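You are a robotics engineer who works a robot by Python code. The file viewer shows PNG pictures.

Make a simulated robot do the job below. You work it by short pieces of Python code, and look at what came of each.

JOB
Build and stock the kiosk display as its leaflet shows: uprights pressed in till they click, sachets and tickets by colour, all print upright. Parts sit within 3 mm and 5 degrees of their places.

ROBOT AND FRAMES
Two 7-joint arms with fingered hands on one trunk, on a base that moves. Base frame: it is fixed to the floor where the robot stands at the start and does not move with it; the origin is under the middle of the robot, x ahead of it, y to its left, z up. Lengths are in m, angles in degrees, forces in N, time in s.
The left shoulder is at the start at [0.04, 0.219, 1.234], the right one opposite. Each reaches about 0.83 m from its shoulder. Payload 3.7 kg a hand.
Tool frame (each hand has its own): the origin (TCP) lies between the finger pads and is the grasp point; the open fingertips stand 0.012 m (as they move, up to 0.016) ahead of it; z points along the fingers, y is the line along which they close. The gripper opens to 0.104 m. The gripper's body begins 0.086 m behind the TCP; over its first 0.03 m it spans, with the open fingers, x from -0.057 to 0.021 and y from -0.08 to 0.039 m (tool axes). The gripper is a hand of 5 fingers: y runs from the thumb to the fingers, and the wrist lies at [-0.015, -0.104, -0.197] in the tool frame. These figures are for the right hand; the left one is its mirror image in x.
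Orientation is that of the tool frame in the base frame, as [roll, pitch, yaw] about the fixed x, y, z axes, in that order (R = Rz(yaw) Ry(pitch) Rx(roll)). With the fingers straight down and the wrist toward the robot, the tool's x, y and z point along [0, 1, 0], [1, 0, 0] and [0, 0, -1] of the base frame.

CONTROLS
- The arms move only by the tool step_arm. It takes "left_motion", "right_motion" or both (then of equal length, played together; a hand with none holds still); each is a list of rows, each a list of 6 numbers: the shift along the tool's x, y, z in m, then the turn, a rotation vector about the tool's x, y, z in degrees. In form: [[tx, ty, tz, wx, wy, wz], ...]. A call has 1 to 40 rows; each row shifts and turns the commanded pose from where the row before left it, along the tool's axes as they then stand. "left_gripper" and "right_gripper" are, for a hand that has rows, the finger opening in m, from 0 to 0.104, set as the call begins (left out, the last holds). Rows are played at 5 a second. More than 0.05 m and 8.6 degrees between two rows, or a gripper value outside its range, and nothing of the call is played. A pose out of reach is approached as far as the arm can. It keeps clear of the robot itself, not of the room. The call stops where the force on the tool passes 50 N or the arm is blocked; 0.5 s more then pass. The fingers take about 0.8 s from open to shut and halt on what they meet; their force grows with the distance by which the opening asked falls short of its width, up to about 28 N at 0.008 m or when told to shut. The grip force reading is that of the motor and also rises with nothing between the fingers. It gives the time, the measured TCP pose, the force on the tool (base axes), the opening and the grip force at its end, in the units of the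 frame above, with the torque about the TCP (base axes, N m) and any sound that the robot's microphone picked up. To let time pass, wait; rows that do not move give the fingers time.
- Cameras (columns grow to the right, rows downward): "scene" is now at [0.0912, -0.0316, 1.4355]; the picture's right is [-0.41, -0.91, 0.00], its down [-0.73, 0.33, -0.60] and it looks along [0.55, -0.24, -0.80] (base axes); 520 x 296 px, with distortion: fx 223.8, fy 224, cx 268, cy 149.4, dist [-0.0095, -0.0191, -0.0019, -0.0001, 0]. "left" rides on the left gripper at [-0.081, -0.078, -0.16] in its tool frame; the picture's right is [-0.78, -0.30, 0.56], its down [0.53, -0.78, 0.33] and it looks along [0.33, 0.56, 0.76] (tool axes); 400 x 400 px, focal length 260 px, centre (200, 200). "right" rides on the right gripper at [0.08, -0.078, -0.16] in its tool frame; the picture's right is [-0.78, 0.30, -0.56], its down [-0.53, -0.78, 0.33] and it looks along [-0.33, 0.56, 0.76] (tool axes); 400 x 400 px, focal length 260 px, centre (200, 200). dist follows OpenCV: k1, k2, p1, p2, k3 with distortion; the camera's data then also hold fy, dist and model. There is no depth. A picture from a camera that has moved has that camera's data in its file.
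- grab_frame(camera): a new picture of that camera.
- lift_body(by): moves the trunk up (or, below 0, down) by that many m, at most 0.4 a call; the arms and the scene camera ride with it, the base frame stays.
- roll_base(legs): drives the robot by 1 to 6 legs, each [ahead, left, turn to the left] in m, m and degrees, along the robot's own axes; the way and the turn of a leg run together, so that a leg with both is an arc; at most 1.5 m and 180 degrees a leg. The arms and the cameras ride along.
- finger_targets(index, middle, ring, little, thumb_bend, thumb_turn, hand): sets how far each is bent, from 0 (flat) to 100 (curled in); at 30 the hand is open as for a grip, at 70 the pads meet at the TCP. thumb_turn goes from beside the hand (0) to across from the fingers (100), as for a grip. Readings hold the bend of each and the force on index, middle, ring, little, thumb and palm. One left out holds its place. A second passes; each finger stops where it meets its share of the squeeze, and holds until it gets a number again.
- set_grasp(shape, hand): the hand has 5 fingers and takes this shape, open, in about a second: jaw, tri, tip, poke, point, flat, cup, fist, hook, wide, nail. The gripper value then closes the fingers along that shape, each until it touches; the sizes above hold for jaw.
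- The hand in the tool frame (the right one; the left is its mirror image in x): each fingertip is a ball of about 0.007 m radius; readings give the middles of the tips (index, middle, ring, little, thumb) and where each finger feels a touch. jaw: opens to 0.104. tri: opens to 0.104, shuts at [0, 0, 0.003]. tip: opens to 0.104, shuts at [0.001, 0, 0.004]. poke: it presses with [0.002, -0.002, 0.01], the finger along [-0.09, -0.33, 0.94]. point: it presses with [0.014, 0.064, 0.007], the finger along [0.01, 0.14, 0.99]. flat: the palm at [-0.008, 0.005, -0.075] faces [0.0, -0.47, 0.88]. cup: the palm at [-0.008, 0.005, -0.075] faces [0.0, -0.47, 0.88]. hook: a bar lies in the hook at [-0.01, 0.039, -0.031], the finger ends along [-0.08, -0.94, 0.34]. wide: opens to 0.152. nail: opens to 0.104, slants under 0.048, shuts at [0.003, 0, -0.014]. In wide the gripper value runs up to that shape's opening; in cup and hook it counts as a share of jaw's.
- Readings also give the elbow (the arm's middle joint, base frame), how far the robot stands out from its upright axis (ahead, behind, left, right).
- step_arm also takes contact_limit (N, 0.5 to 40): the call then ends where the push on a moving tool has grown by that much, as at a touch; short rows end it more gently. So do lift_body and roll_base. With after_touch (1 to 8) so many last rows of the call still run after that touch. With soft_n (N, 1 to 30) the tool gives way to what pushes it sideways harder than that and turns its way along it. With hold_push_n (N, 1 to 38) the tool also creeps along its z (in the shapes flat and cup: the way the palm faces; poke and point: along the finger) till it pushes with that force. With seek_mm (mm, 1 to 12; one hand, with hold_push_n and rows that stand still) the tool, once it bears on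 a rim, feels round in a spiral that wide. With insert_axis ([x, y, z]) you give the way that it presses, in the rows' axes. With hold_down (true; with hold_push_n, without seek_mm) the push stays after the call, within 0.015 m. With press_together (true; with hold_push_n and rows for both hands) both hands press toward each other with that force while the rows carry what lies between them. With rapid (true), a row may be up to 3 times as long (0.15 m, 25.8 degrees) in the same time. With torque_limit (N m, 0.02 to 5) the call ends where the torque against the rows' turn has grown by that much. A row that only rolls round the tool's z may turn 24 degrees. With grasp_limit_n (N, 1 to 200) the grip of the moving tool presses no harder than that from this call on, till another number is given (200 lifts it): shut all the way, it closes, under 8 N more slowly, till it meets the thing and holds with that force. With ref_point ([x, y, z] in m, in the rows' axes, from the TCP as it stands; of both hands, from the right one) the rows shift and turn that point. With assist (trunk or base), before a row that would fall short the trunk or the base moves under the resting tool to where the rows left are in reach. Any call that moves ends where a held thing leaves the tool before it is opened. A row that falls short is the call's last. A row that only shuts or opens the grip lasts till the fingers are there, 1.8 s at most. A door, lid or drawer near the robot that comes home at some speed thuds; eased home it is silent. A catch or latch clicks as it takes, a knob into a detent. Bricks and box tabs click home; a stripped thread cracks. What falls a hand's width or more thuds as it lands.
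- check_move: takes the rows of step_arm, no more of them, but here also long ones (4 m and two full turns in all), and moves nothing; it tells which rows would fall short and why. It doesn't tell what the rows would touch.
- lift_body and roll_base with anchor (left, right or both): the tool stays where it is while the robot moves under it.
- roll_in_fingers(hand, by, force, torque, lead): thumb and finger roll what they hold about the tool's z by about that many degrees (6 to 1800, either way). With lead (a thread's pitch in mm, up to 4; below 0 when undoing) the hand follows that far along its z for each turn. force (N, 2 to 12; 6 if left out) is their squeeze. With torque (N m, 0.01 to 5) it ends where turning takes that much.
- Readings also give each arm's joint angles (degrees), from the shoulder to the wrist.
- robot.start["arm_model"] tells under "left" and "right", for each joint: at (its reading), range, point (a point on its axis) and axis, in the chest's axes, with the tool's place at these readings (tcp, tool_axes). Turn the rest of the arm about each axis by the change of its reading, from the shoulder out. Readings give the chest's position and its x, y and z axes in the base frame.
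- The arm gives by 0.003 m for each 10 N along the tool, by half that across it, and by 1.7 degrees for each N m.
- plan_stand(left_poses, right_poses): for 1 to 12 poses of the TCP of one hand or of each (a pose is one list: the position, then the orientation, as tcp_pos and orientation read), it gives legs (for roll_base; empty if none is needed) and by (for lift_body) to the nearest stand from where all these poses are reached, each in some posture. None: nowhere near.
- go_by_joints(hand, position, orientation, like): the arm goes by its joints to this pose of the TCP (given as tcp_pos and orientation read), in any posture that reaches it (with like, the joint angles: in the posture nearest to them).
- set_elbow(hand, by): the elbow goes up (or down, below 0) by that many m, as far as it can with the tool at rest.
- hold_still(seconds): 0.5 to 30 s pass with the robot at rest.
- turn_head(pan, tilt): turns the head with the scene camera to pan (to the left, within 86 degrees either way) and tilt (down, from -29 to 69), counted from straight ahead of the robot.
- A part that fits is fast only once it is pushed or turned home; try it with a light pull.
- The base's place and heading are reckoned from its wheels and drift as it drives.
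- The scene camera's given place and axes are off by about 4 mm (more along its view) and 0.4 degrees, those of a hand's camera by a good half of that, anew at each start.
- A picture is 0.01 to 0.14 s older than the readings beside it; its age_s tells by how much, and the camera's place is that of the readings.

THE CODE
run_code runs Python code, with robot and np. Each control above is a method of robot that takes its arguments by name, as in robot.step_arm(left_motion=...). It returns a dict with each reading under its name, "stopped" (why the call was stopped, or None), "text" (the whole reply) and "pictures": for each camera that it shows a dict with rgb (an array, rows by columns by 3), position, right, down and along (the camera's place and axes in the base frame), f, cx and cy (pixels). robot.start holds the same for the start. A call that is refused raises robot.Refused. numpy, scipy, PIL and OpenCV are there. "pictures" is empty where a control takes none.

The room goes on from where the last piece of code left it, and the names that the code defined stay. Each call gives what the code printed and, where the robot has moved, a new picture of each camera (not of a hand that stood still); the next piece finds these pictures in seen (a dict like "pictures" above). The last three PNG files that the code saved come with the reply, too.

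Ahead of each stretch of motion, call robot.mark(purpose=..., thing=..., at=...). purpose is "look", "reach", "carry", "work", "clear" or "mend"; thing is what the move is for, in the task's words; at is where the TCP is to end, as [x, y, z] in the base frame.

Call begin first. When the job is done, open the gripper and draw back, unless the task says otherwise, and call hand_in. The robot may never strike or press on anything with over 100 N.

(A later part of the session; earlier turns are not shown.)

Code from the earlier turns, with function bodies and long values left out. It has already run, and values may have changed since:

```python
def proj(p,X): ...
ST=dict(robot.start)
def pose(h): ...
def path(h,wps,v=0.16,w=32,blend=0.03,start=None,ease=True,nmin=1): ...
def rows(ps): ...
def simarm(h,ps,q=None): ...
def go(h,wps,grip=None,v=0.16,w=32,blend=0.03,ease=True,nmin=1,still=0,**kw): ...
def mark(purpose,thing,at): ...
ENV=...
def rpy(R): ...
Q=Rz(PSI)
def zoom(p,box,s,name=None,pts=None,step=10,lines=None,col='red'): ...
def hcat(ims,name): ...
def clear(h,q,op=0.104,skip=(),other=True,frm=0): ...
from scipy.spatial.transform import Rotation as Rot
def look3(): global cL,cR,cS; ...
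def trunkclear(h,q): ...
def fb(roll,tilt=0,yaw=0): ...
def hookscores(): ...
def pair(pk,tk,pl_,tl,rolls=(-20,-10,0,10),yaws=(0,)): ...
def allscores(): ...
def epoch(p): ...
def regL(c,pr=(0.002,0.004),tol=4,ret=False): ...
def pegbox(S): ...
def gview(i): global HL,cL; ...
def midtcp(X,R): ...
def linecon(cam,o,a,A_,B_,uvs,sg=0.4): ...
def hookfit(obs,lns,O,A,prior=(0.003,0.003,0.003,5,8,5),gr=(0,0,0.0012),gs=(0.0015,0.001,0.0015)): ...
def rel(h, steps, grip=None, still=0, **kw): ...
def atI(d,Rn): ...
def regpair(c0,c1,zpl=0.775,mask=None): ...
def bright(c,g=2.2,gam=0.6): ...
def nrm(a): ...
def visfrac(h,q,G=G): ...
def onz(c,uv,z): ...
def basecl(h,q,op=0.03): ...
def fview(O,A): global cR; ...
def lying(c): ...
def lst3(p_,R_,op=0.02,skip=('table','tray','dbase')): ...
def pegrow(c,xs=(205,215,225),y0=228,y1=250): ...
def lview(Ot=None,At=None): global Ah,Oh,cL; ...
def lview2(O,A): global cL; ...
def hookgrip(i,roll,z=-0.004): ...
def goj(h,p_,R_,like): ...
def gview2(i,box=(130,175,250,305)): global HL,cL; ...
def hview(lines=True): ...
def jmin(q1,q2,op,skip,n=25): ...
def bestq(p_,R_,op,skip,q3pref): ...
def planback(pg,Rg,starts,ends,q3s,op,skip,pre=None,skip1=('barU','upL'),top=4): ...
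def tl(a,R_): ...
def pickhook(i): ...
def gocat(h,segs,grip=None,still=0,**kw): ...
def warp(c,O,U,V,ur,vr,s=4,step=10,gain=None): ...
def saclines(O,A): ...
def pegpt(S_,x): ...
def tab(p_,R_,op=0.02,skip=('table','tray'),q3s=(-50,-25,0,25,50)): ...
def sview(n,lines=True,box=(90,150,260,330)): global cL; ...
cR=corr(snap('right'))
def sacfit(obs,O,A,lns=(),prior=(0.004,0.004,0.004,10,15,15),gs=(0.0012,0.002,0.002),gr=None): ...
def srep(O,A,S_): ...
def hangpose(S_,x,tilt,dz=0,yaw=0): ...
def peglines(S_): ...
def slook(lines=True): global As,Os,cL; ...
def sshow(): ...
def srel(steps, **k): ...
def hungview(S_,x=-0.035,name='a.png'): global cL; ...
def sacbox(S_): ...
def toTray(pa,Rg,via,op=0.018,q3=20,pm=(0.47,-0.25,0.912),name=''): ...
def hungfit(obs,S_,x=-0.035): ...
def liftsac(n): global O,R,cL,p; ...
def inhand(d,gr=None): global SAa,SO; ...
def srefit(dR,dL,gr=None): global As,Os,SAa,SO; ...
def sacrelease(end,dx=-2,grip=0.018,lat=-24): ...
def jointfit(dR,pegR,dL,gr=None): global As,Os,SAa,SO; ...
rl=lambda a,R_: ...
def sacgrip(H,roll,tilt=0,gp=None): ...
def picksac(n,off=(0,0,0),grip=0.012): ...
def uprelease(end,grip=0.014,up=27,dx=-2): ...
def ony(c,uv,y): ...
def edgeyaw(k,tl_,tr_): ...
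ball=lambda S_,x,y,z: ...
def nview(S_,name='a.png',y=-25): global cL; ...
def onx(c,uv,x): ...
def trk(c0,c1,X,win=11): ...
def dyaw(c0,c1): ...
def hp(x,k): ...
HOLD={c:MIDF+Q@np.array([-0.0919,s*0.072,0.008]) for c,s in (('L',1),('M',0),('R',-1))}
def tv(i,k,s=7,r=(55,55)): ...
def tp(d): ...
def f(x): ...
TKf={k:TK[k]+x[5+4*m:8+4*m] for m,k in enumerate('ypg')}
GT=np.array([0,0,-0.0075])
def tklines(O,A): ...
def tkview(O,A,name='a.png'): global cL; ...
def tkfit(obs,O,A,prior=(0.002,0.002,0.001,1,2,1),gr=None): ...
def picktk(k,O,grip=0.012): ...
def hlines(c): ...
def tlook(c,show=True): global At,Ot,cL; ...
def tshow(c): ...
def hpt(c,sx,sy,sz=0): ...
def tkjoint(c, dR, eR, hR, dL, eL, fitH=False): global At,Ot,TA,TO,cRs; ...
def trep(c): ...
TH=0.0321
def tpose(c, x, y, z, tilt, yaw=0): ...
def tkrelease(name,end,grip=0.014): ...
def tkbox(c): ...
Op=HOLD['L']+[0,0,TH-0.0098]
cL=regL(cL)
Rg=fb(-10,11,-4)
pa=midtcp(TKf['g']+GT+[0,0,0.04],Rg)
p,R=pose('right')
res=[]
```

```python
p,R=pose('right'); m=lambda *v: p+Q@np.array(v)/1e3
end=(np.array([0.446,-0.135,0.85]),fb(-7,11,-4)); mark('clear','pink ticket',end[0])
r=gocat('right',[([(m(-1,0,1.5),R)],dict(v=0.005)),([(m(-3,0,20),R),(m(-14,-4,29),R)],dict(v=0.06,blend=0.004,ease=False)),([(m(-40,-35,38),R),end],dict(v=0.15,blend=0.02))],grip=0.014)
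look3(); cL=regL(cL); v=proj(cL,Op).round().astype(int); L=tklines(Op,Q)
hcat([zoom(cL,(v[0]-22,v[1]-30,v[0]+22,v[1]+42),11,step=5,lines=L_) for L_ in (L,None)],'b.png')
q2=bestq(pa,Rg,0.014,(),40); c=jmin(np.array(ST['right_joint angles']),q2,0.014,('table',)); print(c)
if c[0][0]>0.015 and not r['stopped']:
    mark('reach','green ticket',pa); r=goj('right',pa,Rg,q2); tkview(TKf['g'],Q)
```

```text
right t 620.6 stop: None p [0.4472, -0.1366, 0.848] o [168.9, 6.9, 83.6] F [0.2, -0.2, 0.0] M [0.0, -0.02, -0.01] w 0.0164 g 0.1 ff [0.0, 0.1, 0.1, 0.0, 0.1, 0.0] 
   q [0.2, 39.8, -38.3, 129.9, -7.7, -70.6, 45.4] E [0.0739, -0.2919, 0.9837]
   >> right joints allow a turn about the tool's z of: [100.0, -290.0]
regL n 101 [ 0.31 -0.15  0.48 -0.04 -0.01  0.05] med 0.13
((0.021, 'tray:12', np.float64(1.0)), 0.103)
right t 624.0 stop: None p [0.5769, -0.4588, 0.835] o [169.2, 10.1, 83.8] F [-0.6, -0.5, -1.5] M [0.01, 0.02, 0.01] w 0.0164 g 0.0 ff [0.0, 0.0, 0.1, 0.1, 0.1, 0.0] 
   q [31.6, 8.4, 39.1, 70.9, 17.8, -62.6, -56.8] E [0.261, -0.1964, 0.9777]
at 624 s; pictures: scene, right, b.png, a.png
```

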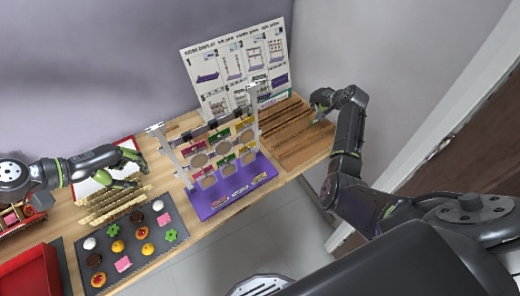

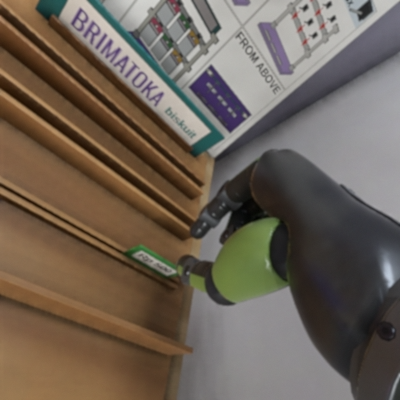

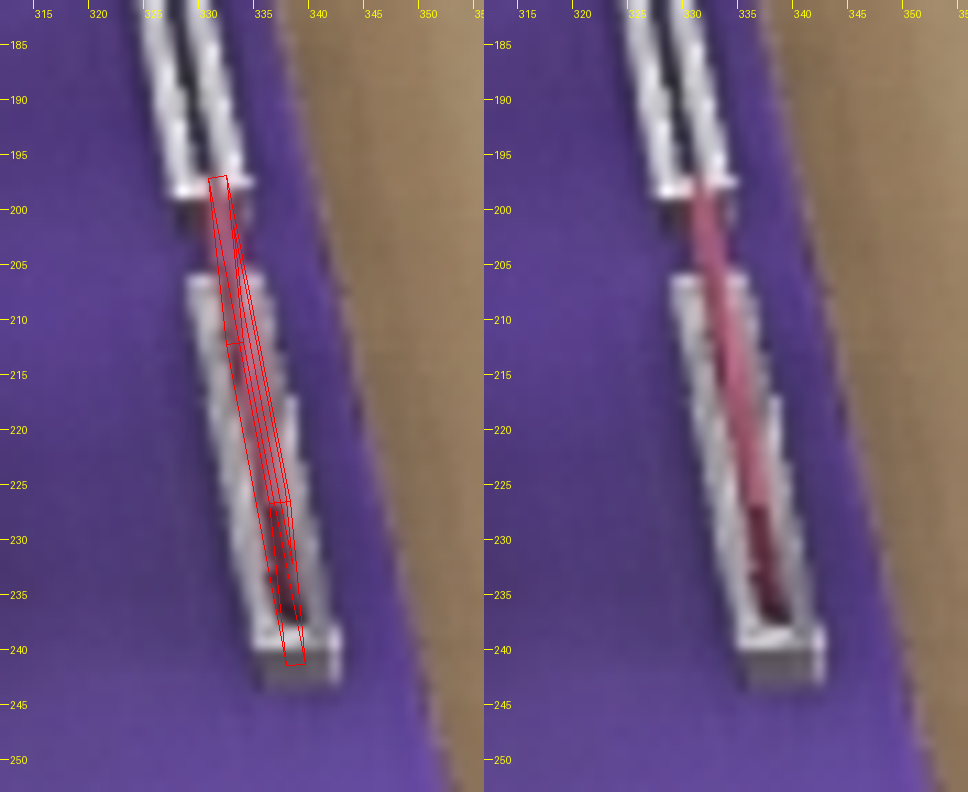

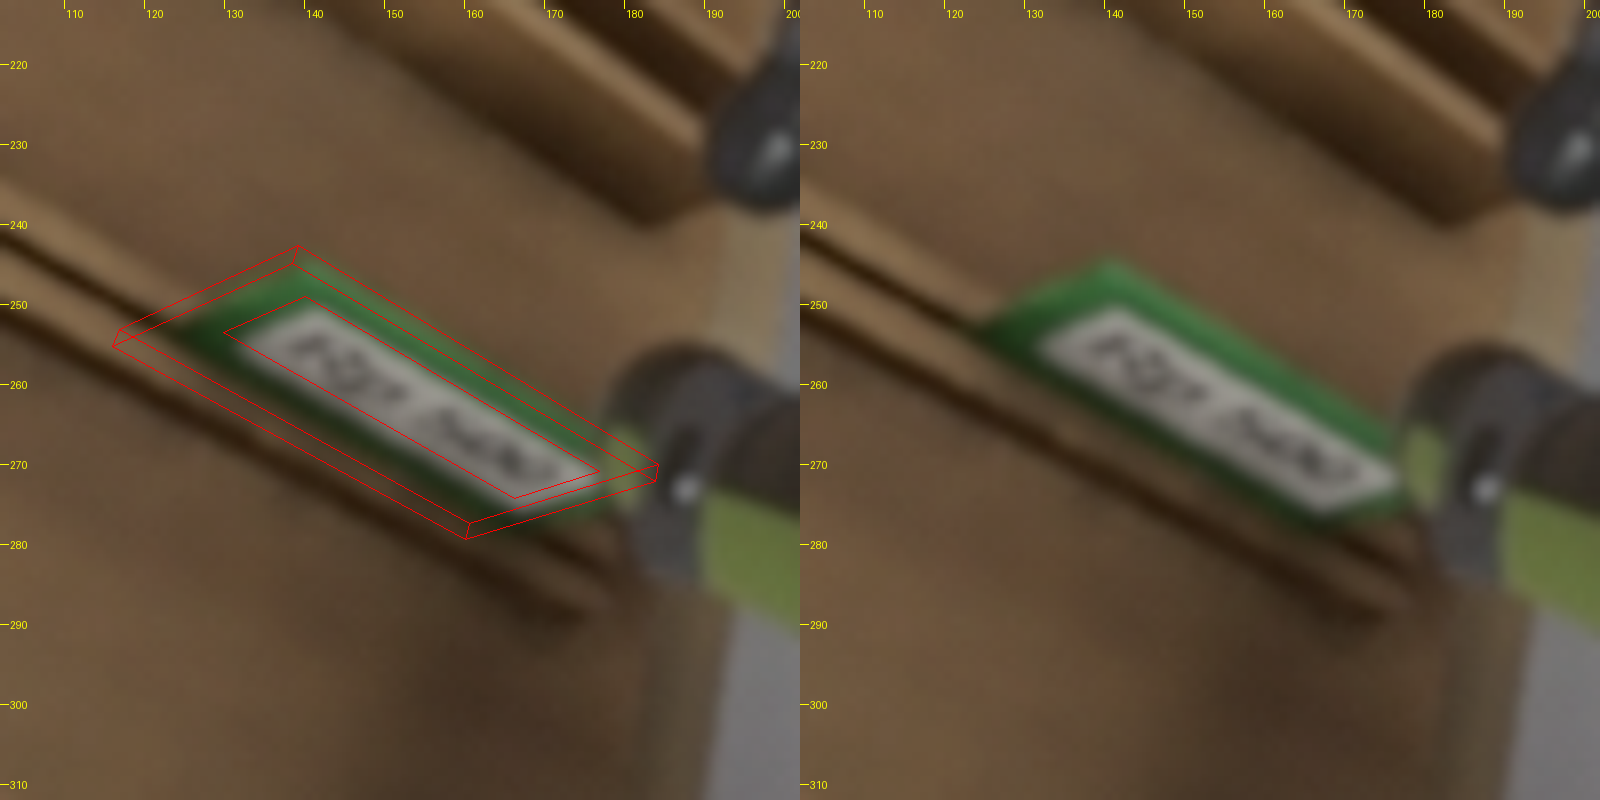

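```python
cHd=[cR]
O,A=tkfit([(cR,{'TL':(140.7,244.7),'lTL':(141.7,250),'lBL':(131,255.3),'lBR':(167.3,276.5),'lTR':(178,272)})],TKf['g'],Q)
GT=np.array([-0.0003,0,-0.008])
mark('reach','green ticket',midtcp(O+GT,Rg))
picktk('g',O); tkview(O,Q); cHd.append(cR)
```

```text
fit mm [-0.3 -1.4  0.2] deg [ 0.2   2.6  -0.41] sd [0.6 0.6 0.9] [0.62 1.57 0.61] rms 0.46 n 16
[-0.3  0.  -0.1  0.2  0.2 -0.1 -0.1 -0.7  0.2  0.3] rpy [ 0.2  2.6 -0.4]
[ 0.4164  0.6951 33.4892] [ -0.7164  -0.6951 -41.4892]
right t 626.3 stop: None p [0.5771, -0.4577, 0.7934] o [169.2, 10.1, 83.8] F [-0.7, 0.3, -0.6] M [0.03, 0.0, 0.01] w 0.0115 g 0.1 ff [0.0, 0.1, 0.0, 0.0, 0.0, 0.0] 
   q [27.7, 12.2, 32.8, 64.1, 24.6, -53.9, -55.1] E [0.2382, -0.2099, 0.9676]
   >> right joints allow a turn about the tool's z of: [120.0, -50.0]
[ 0.2496  1.6886 -8.3029] [0.0, 0.1, 0.0, 0.0, 0.0, 0.0]
right t 627.6 stop: None p [0.5768, -0.4579, 0.7937] o [169.2, 10.1, 83.8] F [0.0, 0.0, 0.2] M [0.01, 0.01, 0.03] w 0.0 g 7.9 ff [6.8, 0.0, 0.0, 0.1, 7.0, 0.0] 
   q [27.7, 12.2, 32.8, 64.2, 24.6, -53.9, -55.1] E [0.2382, -0.2099, 0.9676]
   >> right joints allow a turn about the tool's z of: [120.0, -50.0]
[[0.0018, 0.0018, 0.0044], None, None, None, [0.0019, -0.0004, 0.0035]]
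[[ 6.3  3.6 -7.1]
 [-5.9  1.3 -7.4]]
at 628 s; pictures: scene, right, a.png
```

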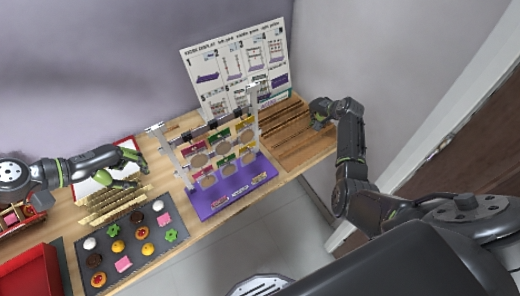

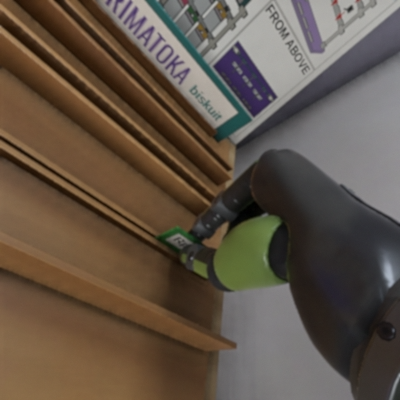

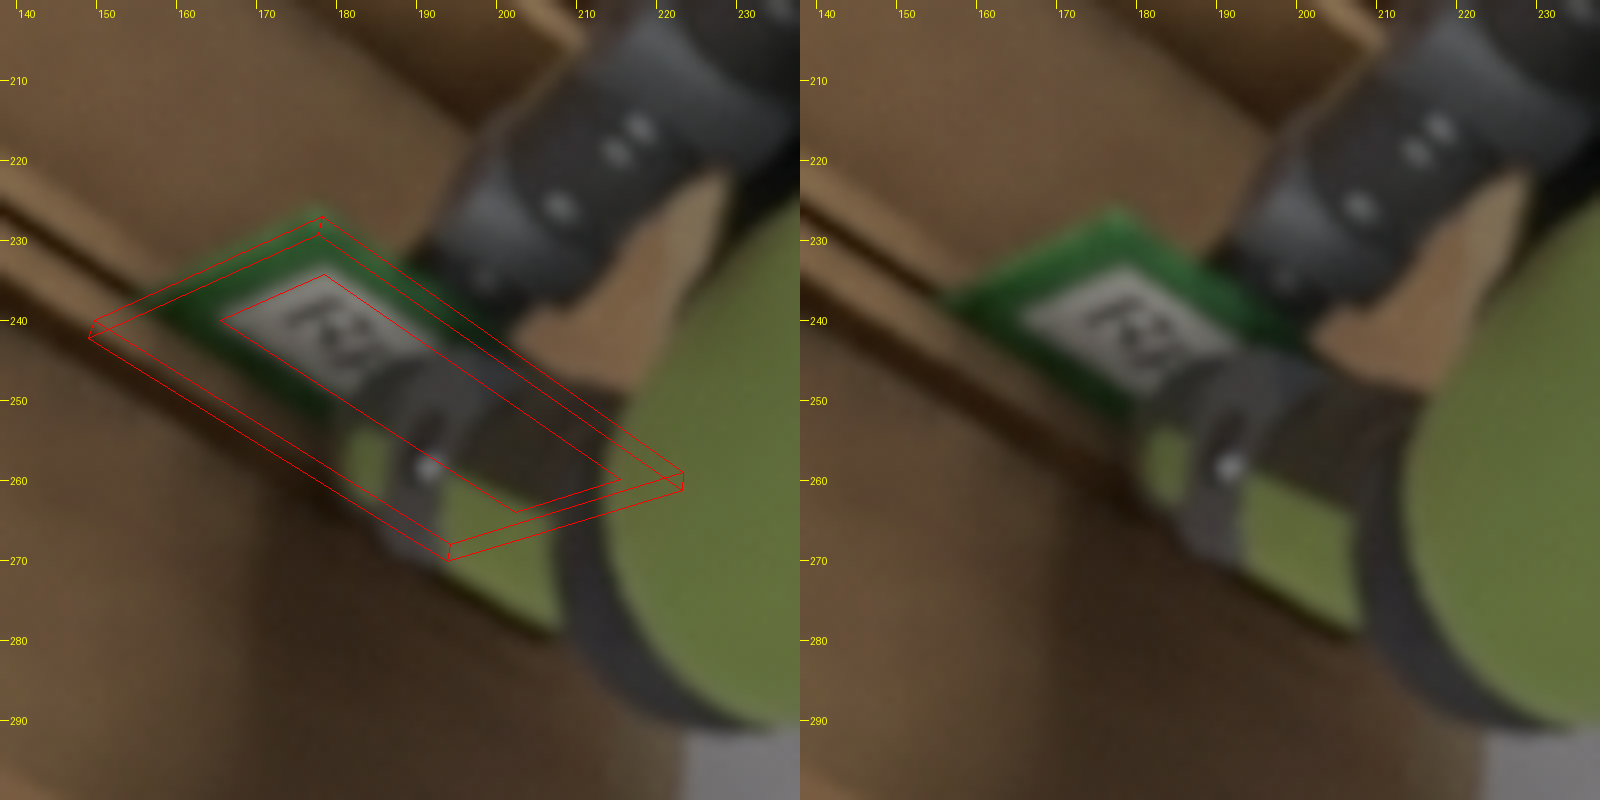

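```python
O,A=tkfit([(cR,{'TL':(177.7,226.5),'lTL':(178.5,232.7),'lBL':(164.7,239.5)})],O,Q,prior=(0.002,0.002,0.001,1,4,1))
p,R=pose('right'); TO=R.T@(O-p); TA=R.T@A
Re=fb(-10,11,-7); pe=HOLD['M']+Q@np.array([-0.009,0,0.045])-Re@TO
W=[(p+[0,0,0.032],R),(np.array([0.53,-0.33,0.842]),Re),(np.array([0.477,-0.19,0.844]),Re),(np.array([0.477,-0.085,0.842]),Re),(pe,Re)]
ps=path('right',W,v=0.16,blend=0.015); o=simarm('right',ps); c=min(clear('right',o_[0],0.002,('table','tray')) for o_ in o); print(c,min(clear('right',o_[0],0.002,('table','tray'),frm=24) for o_ in o))
t=robot.check_move(right_motion=rows(ps))['text']; print(t[:200])
if c[0]>0.002 and 'every row is in reach' in t:
    mark('carry','green ticket',pe)
    r=gocat('right',[([W[0]],dict(v=0.06)),(W[1:],dict(v=0.16,blend=0.015))])
    tlook('M'); trep('M')
```

```text
fit mm [0.9 0.8 0.1] deg [ 0.22  2.94 -0.06] sd [0.9 0.7 0.9] [0.88 1.84 0.98] rms 0.38 n 12
[ 0.  -0.1 -0.6  0.4  0.5 -0.2] rpy [ 0.2  2.9 -0.1]
(0.005, 'pegM0:2') (0.038, 'post:27')
every row is in reach
right fingertips at the last pose, as now bent (base frame): [[0.497, -0.055, 0.826], [0.476, -0.052, 0.881], [0.47, -0.067, 0.891], [0.466, -0.075, 0.899], [0.485, -0.055, 0.825
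right t 633.1 stop: None p [0.4909, -0.0541, 0.8294] o [168.8, 9.7, 80.9] F [0.0, 0.5, -0.6] M [0.0, 0.0, -0.01] w 0.0 g 7.8 ff [7.4, 0.1, 0.0, 0.0, 7.3, 0.1] 
   q [0.7, 12.6, -39.3, 117.7, -24.7, -75.5, 33.6] E [0.1073, -0.1571, 0.9216]
   >> right joints allow a turn about the tool's z of: [40.0, -270.0]
regL n 101 [ 1.19  0.53 -0.79  0.01  0.01  0.01] med 0.11
BL [-9.  25.4 13.1] BR [-11.5 -24.5  12.6] rpy [ 0.6  2.5 -2.9]
at 633 s; pictures: scene, right, a.png, b.png
```

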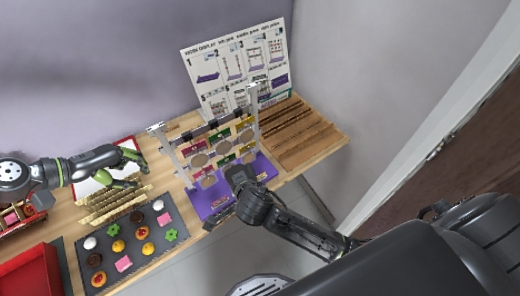

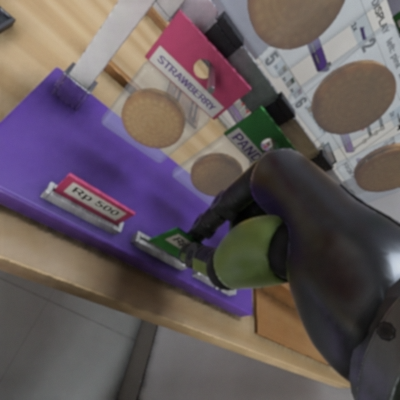

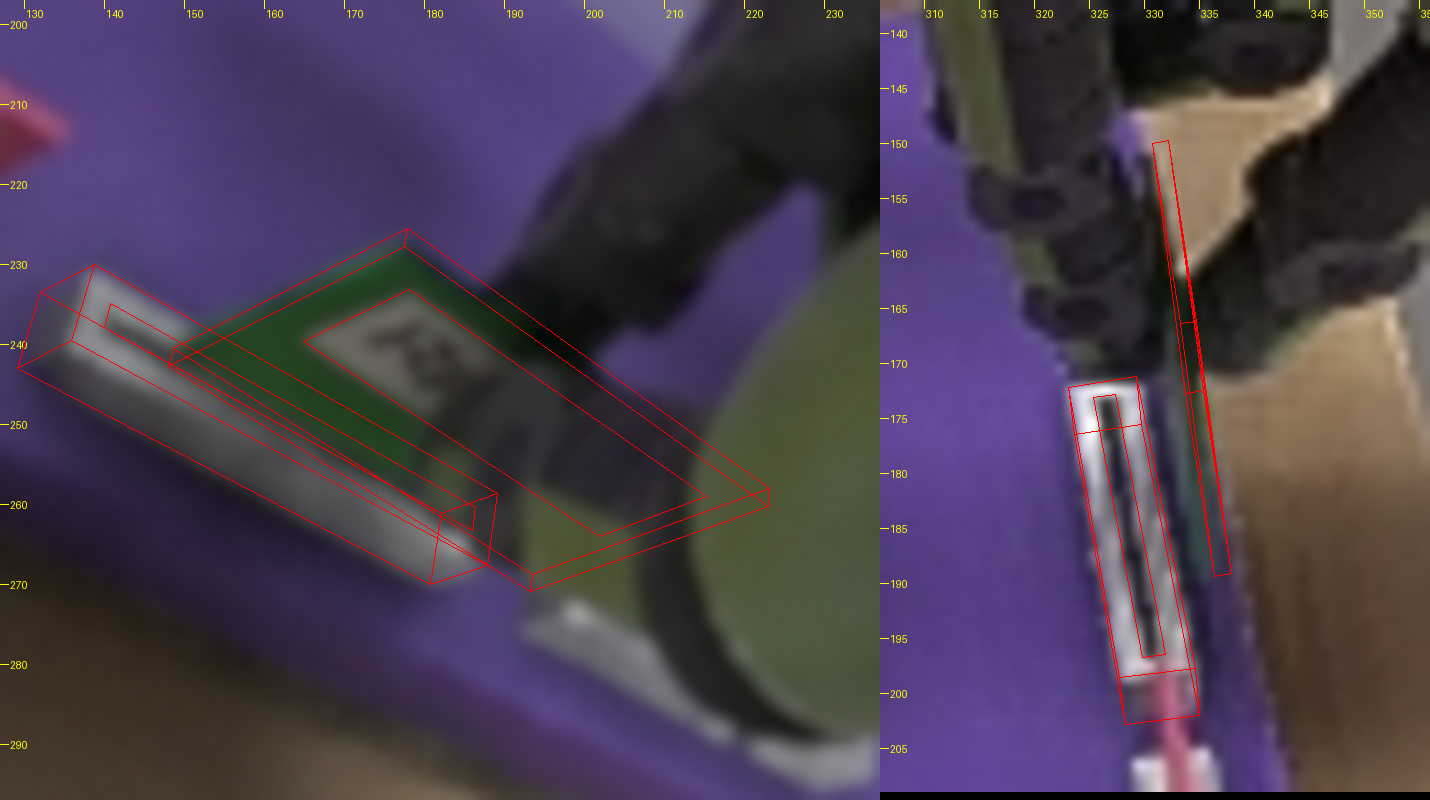

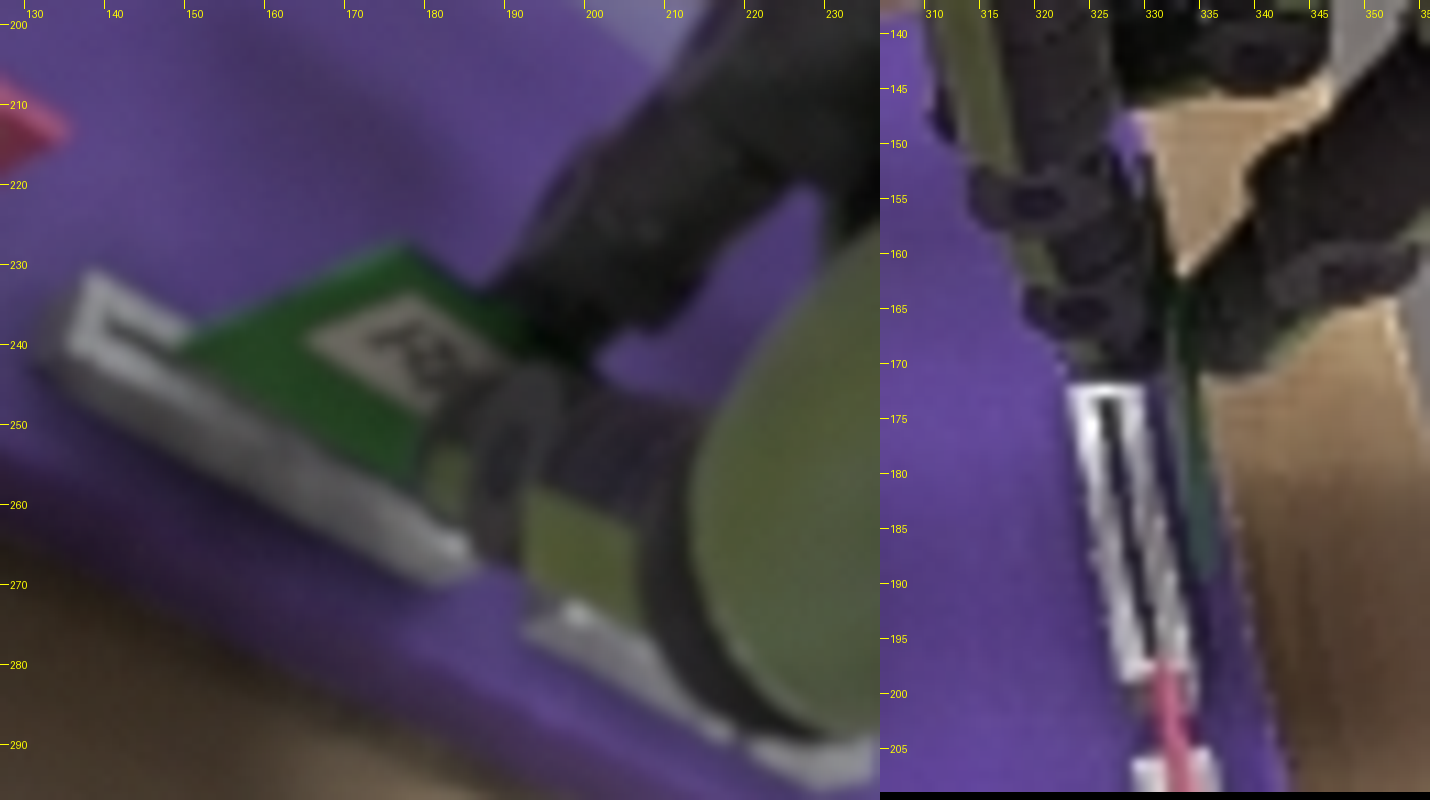

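```python
GRT=np.array([-0.001,0.0015,-0.0075])
tkjoint('M',{'TL':(177.3,227.3),'lTL':(178,233.7),'lBL':(164.7,239.8),'fBL':(148,241)},[('TL','TR',(186.5,233.7)),('fBL','fBR',(177,258))],{('M',1,1):(138.3,230),('M',-1,1):(135.3,240),('M',-1,-1):(187.3,267.7),('M',-1,-1,1):(181,270.3)},{'TL':(334.5,173),'TR':(329.8,151),'BL':(335.7,189.3)},[])
tilt=-Rot.from_matrix(Q.T@At).as_euler('xyz',degrees=True)[1]; print(tilt)
w=tpose('M',-0.5,0,3,np.clip(tilt,0,4)); mark('carry','green ticket',w[0]); print(rpy(w[1]))
r=go('right',[w],v=0.03,w=10,contact_limit=2.5)
tlook('M'); trep('M'); zoom(cL,(270,70,390,220),6,'c.png',step=10)
```

```text
[ 0.1  0.6 -0.3 -0.3 -0.1 -1.6 -0.   0.5  0.1 -0.6  0.1 -0.7 -0.   0.7  0.  -0.1 -0.   0.1  0.2 -0.5  0.8  0.5 -0.5  0.1 -0.4  0.6  0.1] cam shift [ 0.5 -0.5 -0.3] dH 0.0
BL [-7.1 25.1 12.4] BR [ -7.4 -24.9  11.3] rpy [ 1.2 -0.9 -0.4]
0.9321633740960873
[168.65675181335737, 10.923393251200427, 81.2055443617368]
right t 634.4 stop: None p [0.4961, -0.055, 0.8206] o [168.6, 11.2, 80.8] F [0.5, 0.2, -0.2] M [-0.05, 0.04, 0.0] w 0.0 g 7.4 ff [7.4, 0.0, 0.0, 0.0, 7.4, 0.1] 
   q [1.4, 12.1, -39.8, 115.1, -26.2, -74.4, 33.9] E [0.1109, -0.1546, 0.9244]
   >> right joints allow a turn about the tool's z of: [40.0, -260.0]
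regL n 98 [ 0.95  0.42 -0.73  0.03 -0.01  0.06] med 0.13
BL [-1.8 23.7  3. ] BR [ -2.2 -26.3   3.2] rpy [-0.3 -1.  -0.4]
at 634 s; pictures: scene, right, a.png, b.png, c.png
```

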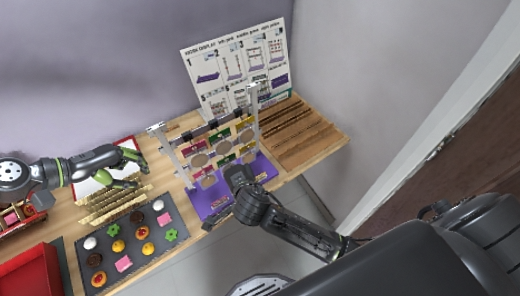

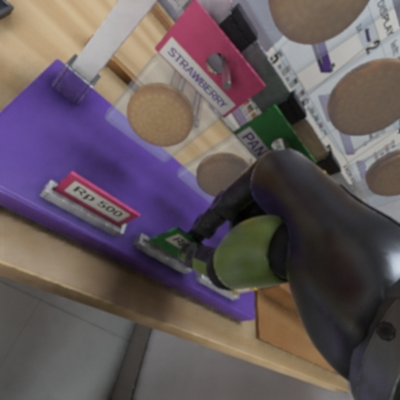

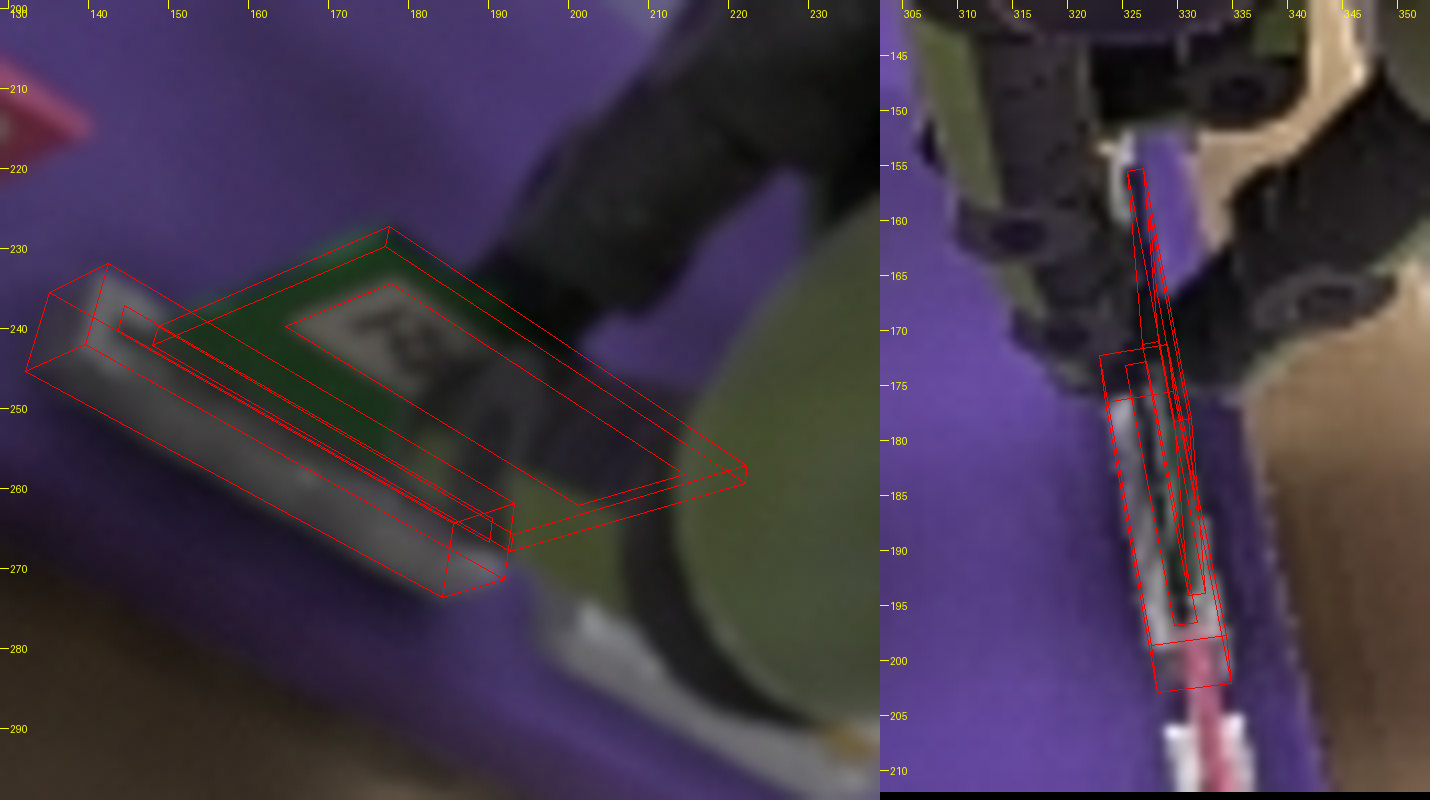

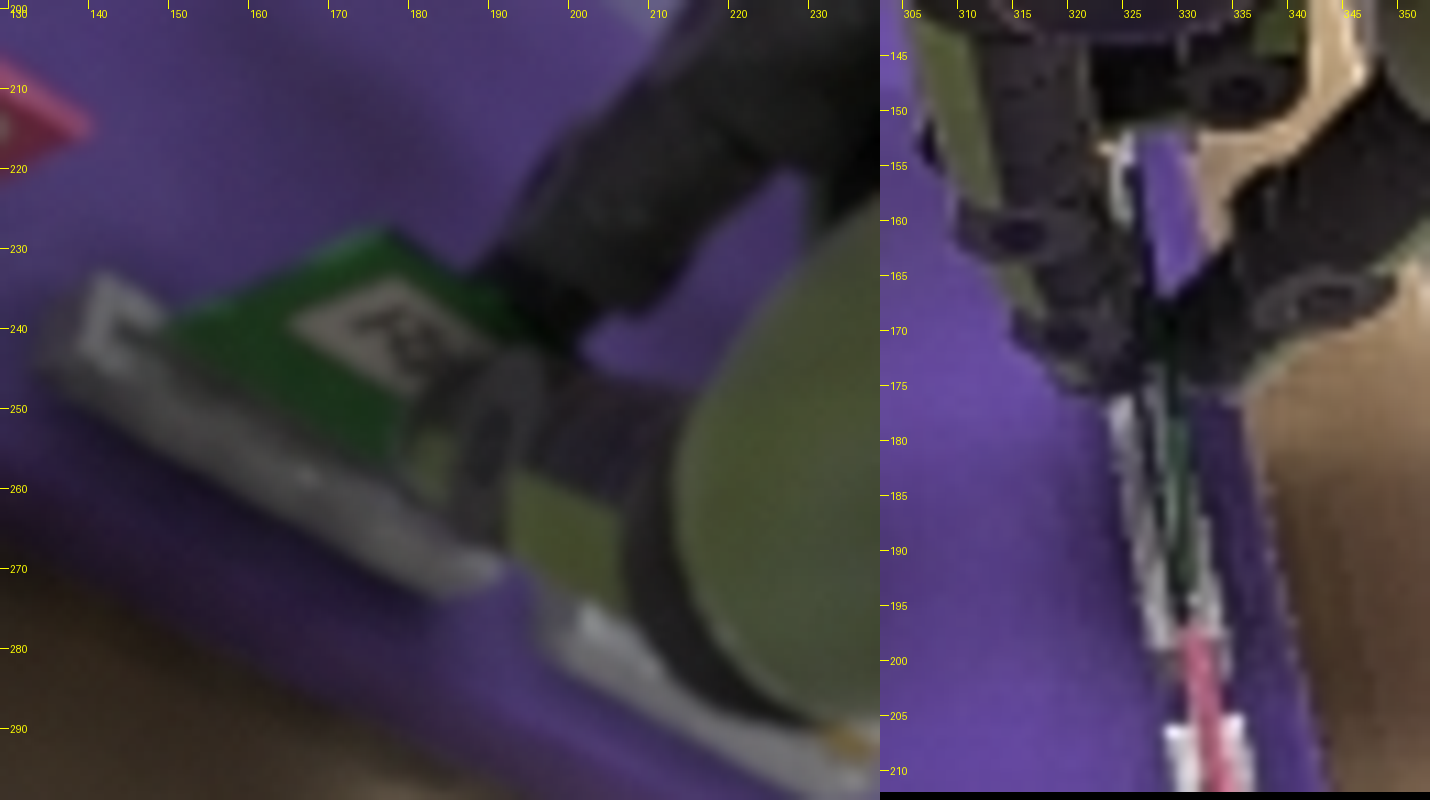

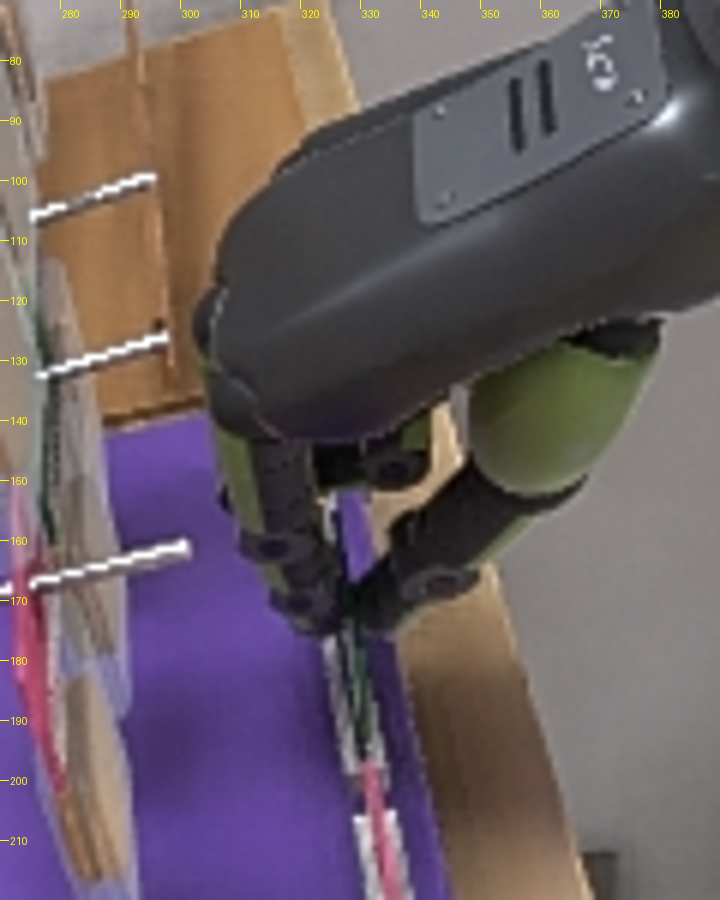

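```python
tkjoint('M',{'TL':(177,227.7),'lTL':(177.7,233.5),'lBL':(164.5,239.5),'fBL':(148.3,240.5)},[('TL','TR',(186,233.7)),('fBL','fBR',(177,257.5))],{('M',1,1):(141.7,232.5),('M',-1,1):(138.5,242.3),('M',-1,-1):(191.7,270.3),('M',-1,-1,1):(184.5,274.3)},{'TL':(330,178),'TR':(326,155.5),'BL':(330.8,194)},[])
zoom(bright(cL,1.8,0.7),(318,150,342,205),18,'a.png',step=5,lines=tklines(Ot,At)[:12])
```

```text
[ 0.2  0.1 -0.1  0.3  0.2 -1.5 -0.4  0.3  0.2  0.3  0.  -0.5 -0.1 -0.  -0.  -0.2  0.1 -0.6  0.6  0.   0.   2.6 -0.6 -0.3 -0.8  0.4 -0.1] cam shift [ 0.6 -0.6 -0.2] dH 0.0
BL [-0.5 23.8  3.5] BR [ -1.1 -26.2   3.9] rpy [-0.5 -2.4 -0.7]
at 634 s; pictures: a.png
```

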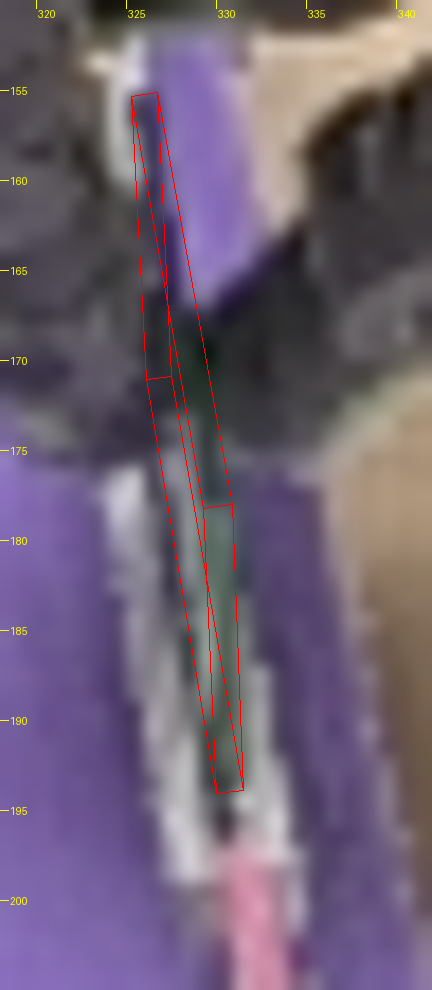

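```python
w=tpose('M',-0.3,0.1,1.5,2.4); mark('carry','green ticket',w[0])
r=go('right',[w],v=0.007,w=10)
tlook('M'); trep('M')
```

```text
right t 635.2 stop: None p [0.4991, -0.0544, 0.8177] o [168.9, 10.6, 81.9] F [0.0, -0.5, 0.6] M [0.01, -0.01, 0.01] w 0.0 g 7.7 ff [7.4, 0.1, 0.0, 0.0, 7.5, 0.0] 
   q [1.5, 12.5, -39.6, 115.0, -24.6, -73.6, 33.4] E [0.1098, -0.1597, 0.921]
   >> right joints allow a turn about the tool's z of: [40.0, -260.0]
regL n 100 [ 0.96  0.38 -0.67  0.04 -0.01  0.08] med 0.10
BL [ 2.  24.9  0.8] BR [  2.2 -25.1   0.7] rpy [ 0.1 -2.1  0.3]
at 635 s; pictures: scene, a.png, b.png
```

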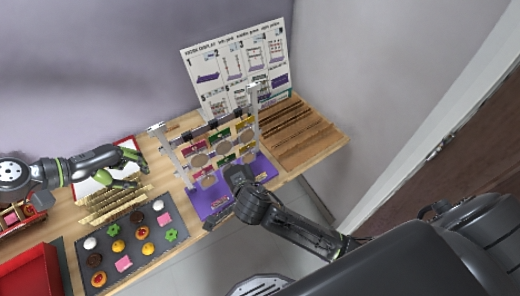

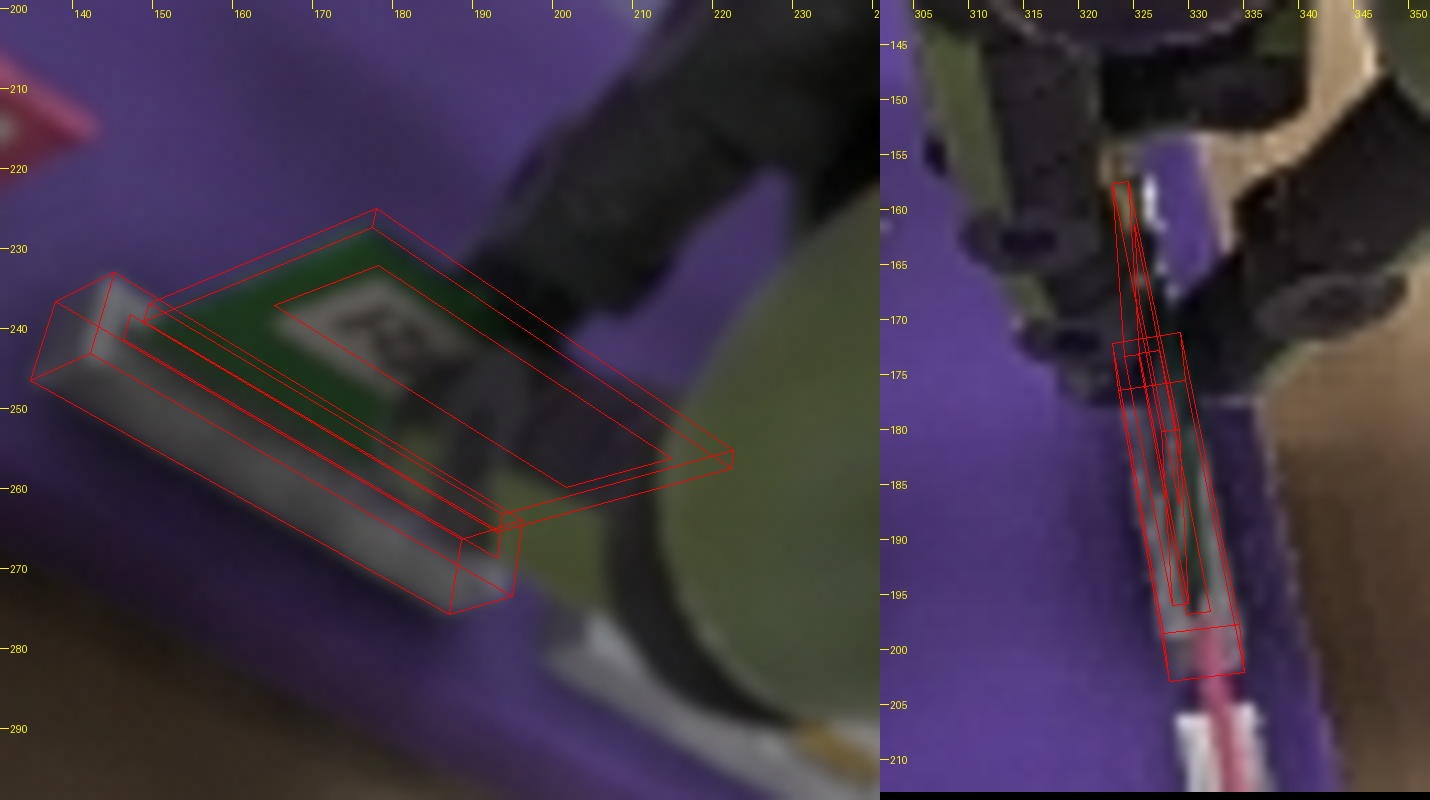

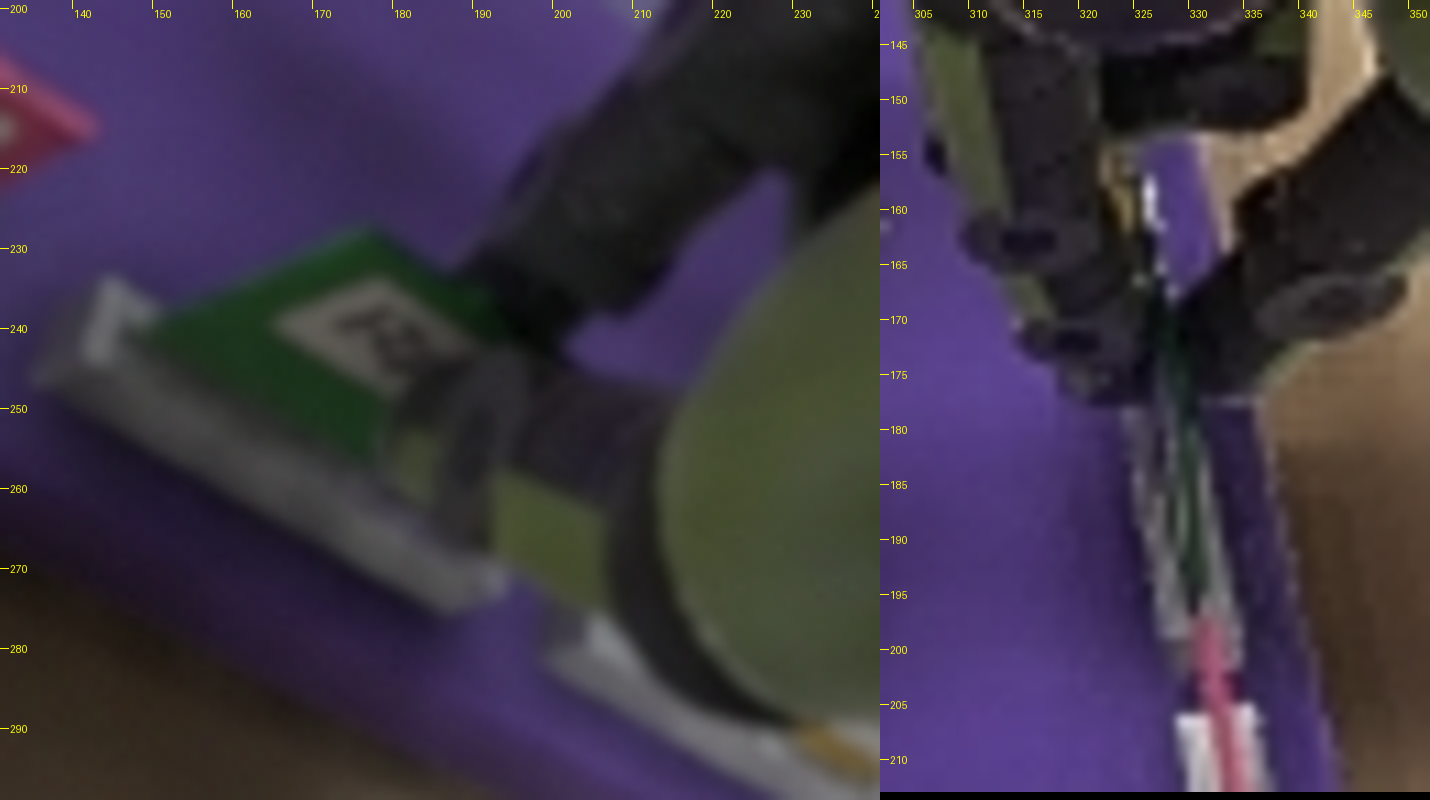

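```python
tkjoint('M',{'TL':(177,227.7),'lTL':(177.7,233.5),'lBL':(164.5,239.5),'fBL':(148.3,240.5)},[('TL','TR',(186,233.7)),('fBL','fBR',(177,257.5))],{('M',1,1):(144.5,233.2),('M',-1,1):(141.2,243.2),('M',-1,-1):(194.5,273),('M',-1,-1,1):(187,276.3)},{'TL':(329.8,180),'BL':(330.4,195.5)},[])
b=(Ot+At@np.array([0,0,-TH])-HOLD['M'])@Q*1e3
if abs(b[0])<1 and abs(b[1])<1:
    mark('carry','green ticket',pose('right')[0]-[0,0,0.006])
    r=rel('right',[[-b[0]/2,-b[1]/2,-2.5],[-b[0]/2+0.2,-b[1]/2,-6]],v=0.007,blend=0.001,contact_limit=3)
    tlook('M'); trep('M')
```

```text
[-0.   0.1 -0.3  0.3  0.3 -1.5 -0.1  0.5 -0.3 -0.4  0.1  0.1 -0.1  0.   0.  -0.3  0.5 -0.   0.   1.2 -0.2 -0.6  0.2  0.4 -0.2] cam shift [ 0.2 -0.4  0.3] dH 0.0
BL [ 0.5 24.9  1.3] BR [  0.6 -25.1   1.6] rpy [-0.3 -2.1  0.2]
right t 637.0 stop: stopped in row 6 (right hand): the force on the tool changed by as much as was asked; the commanded pose now lies on the row's line, as far along as the tool got p [0.4973, -0.0544, 0.8163] o [168.9, 10.6, 81.9] F [0.7, 1.0, 0.9] M [-0.02, 0.02, 0.04] w 0.0 g 7.1 ff [7.7, 0.0, 0.1, 0.0, 7.9, 0.0] 
   q [1.3, 12.5, -39.6, 114.5, -24.8, -73.1, 33.7] E [0.1073, -0.1563, 0.9239]
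   >> right joints allow a turn about the tool's z of: [40.0, -260.0]
   >> stopped in row 6 (right hand): the force on the tool changed by as much as was asked; the commanded pose now lies on the row's line, as far along as the tool got
regL n 98 [ 1.02  0.37 -0.72  0.03 -0.    0.05] med 0.12
BL [-1.3 24.8 -0.1] BR [ -1.2 -25.2   0.2] rpy [-0.3 -2.1  0.2]
at 637 s; pictures: scene, a.png, b.png
```

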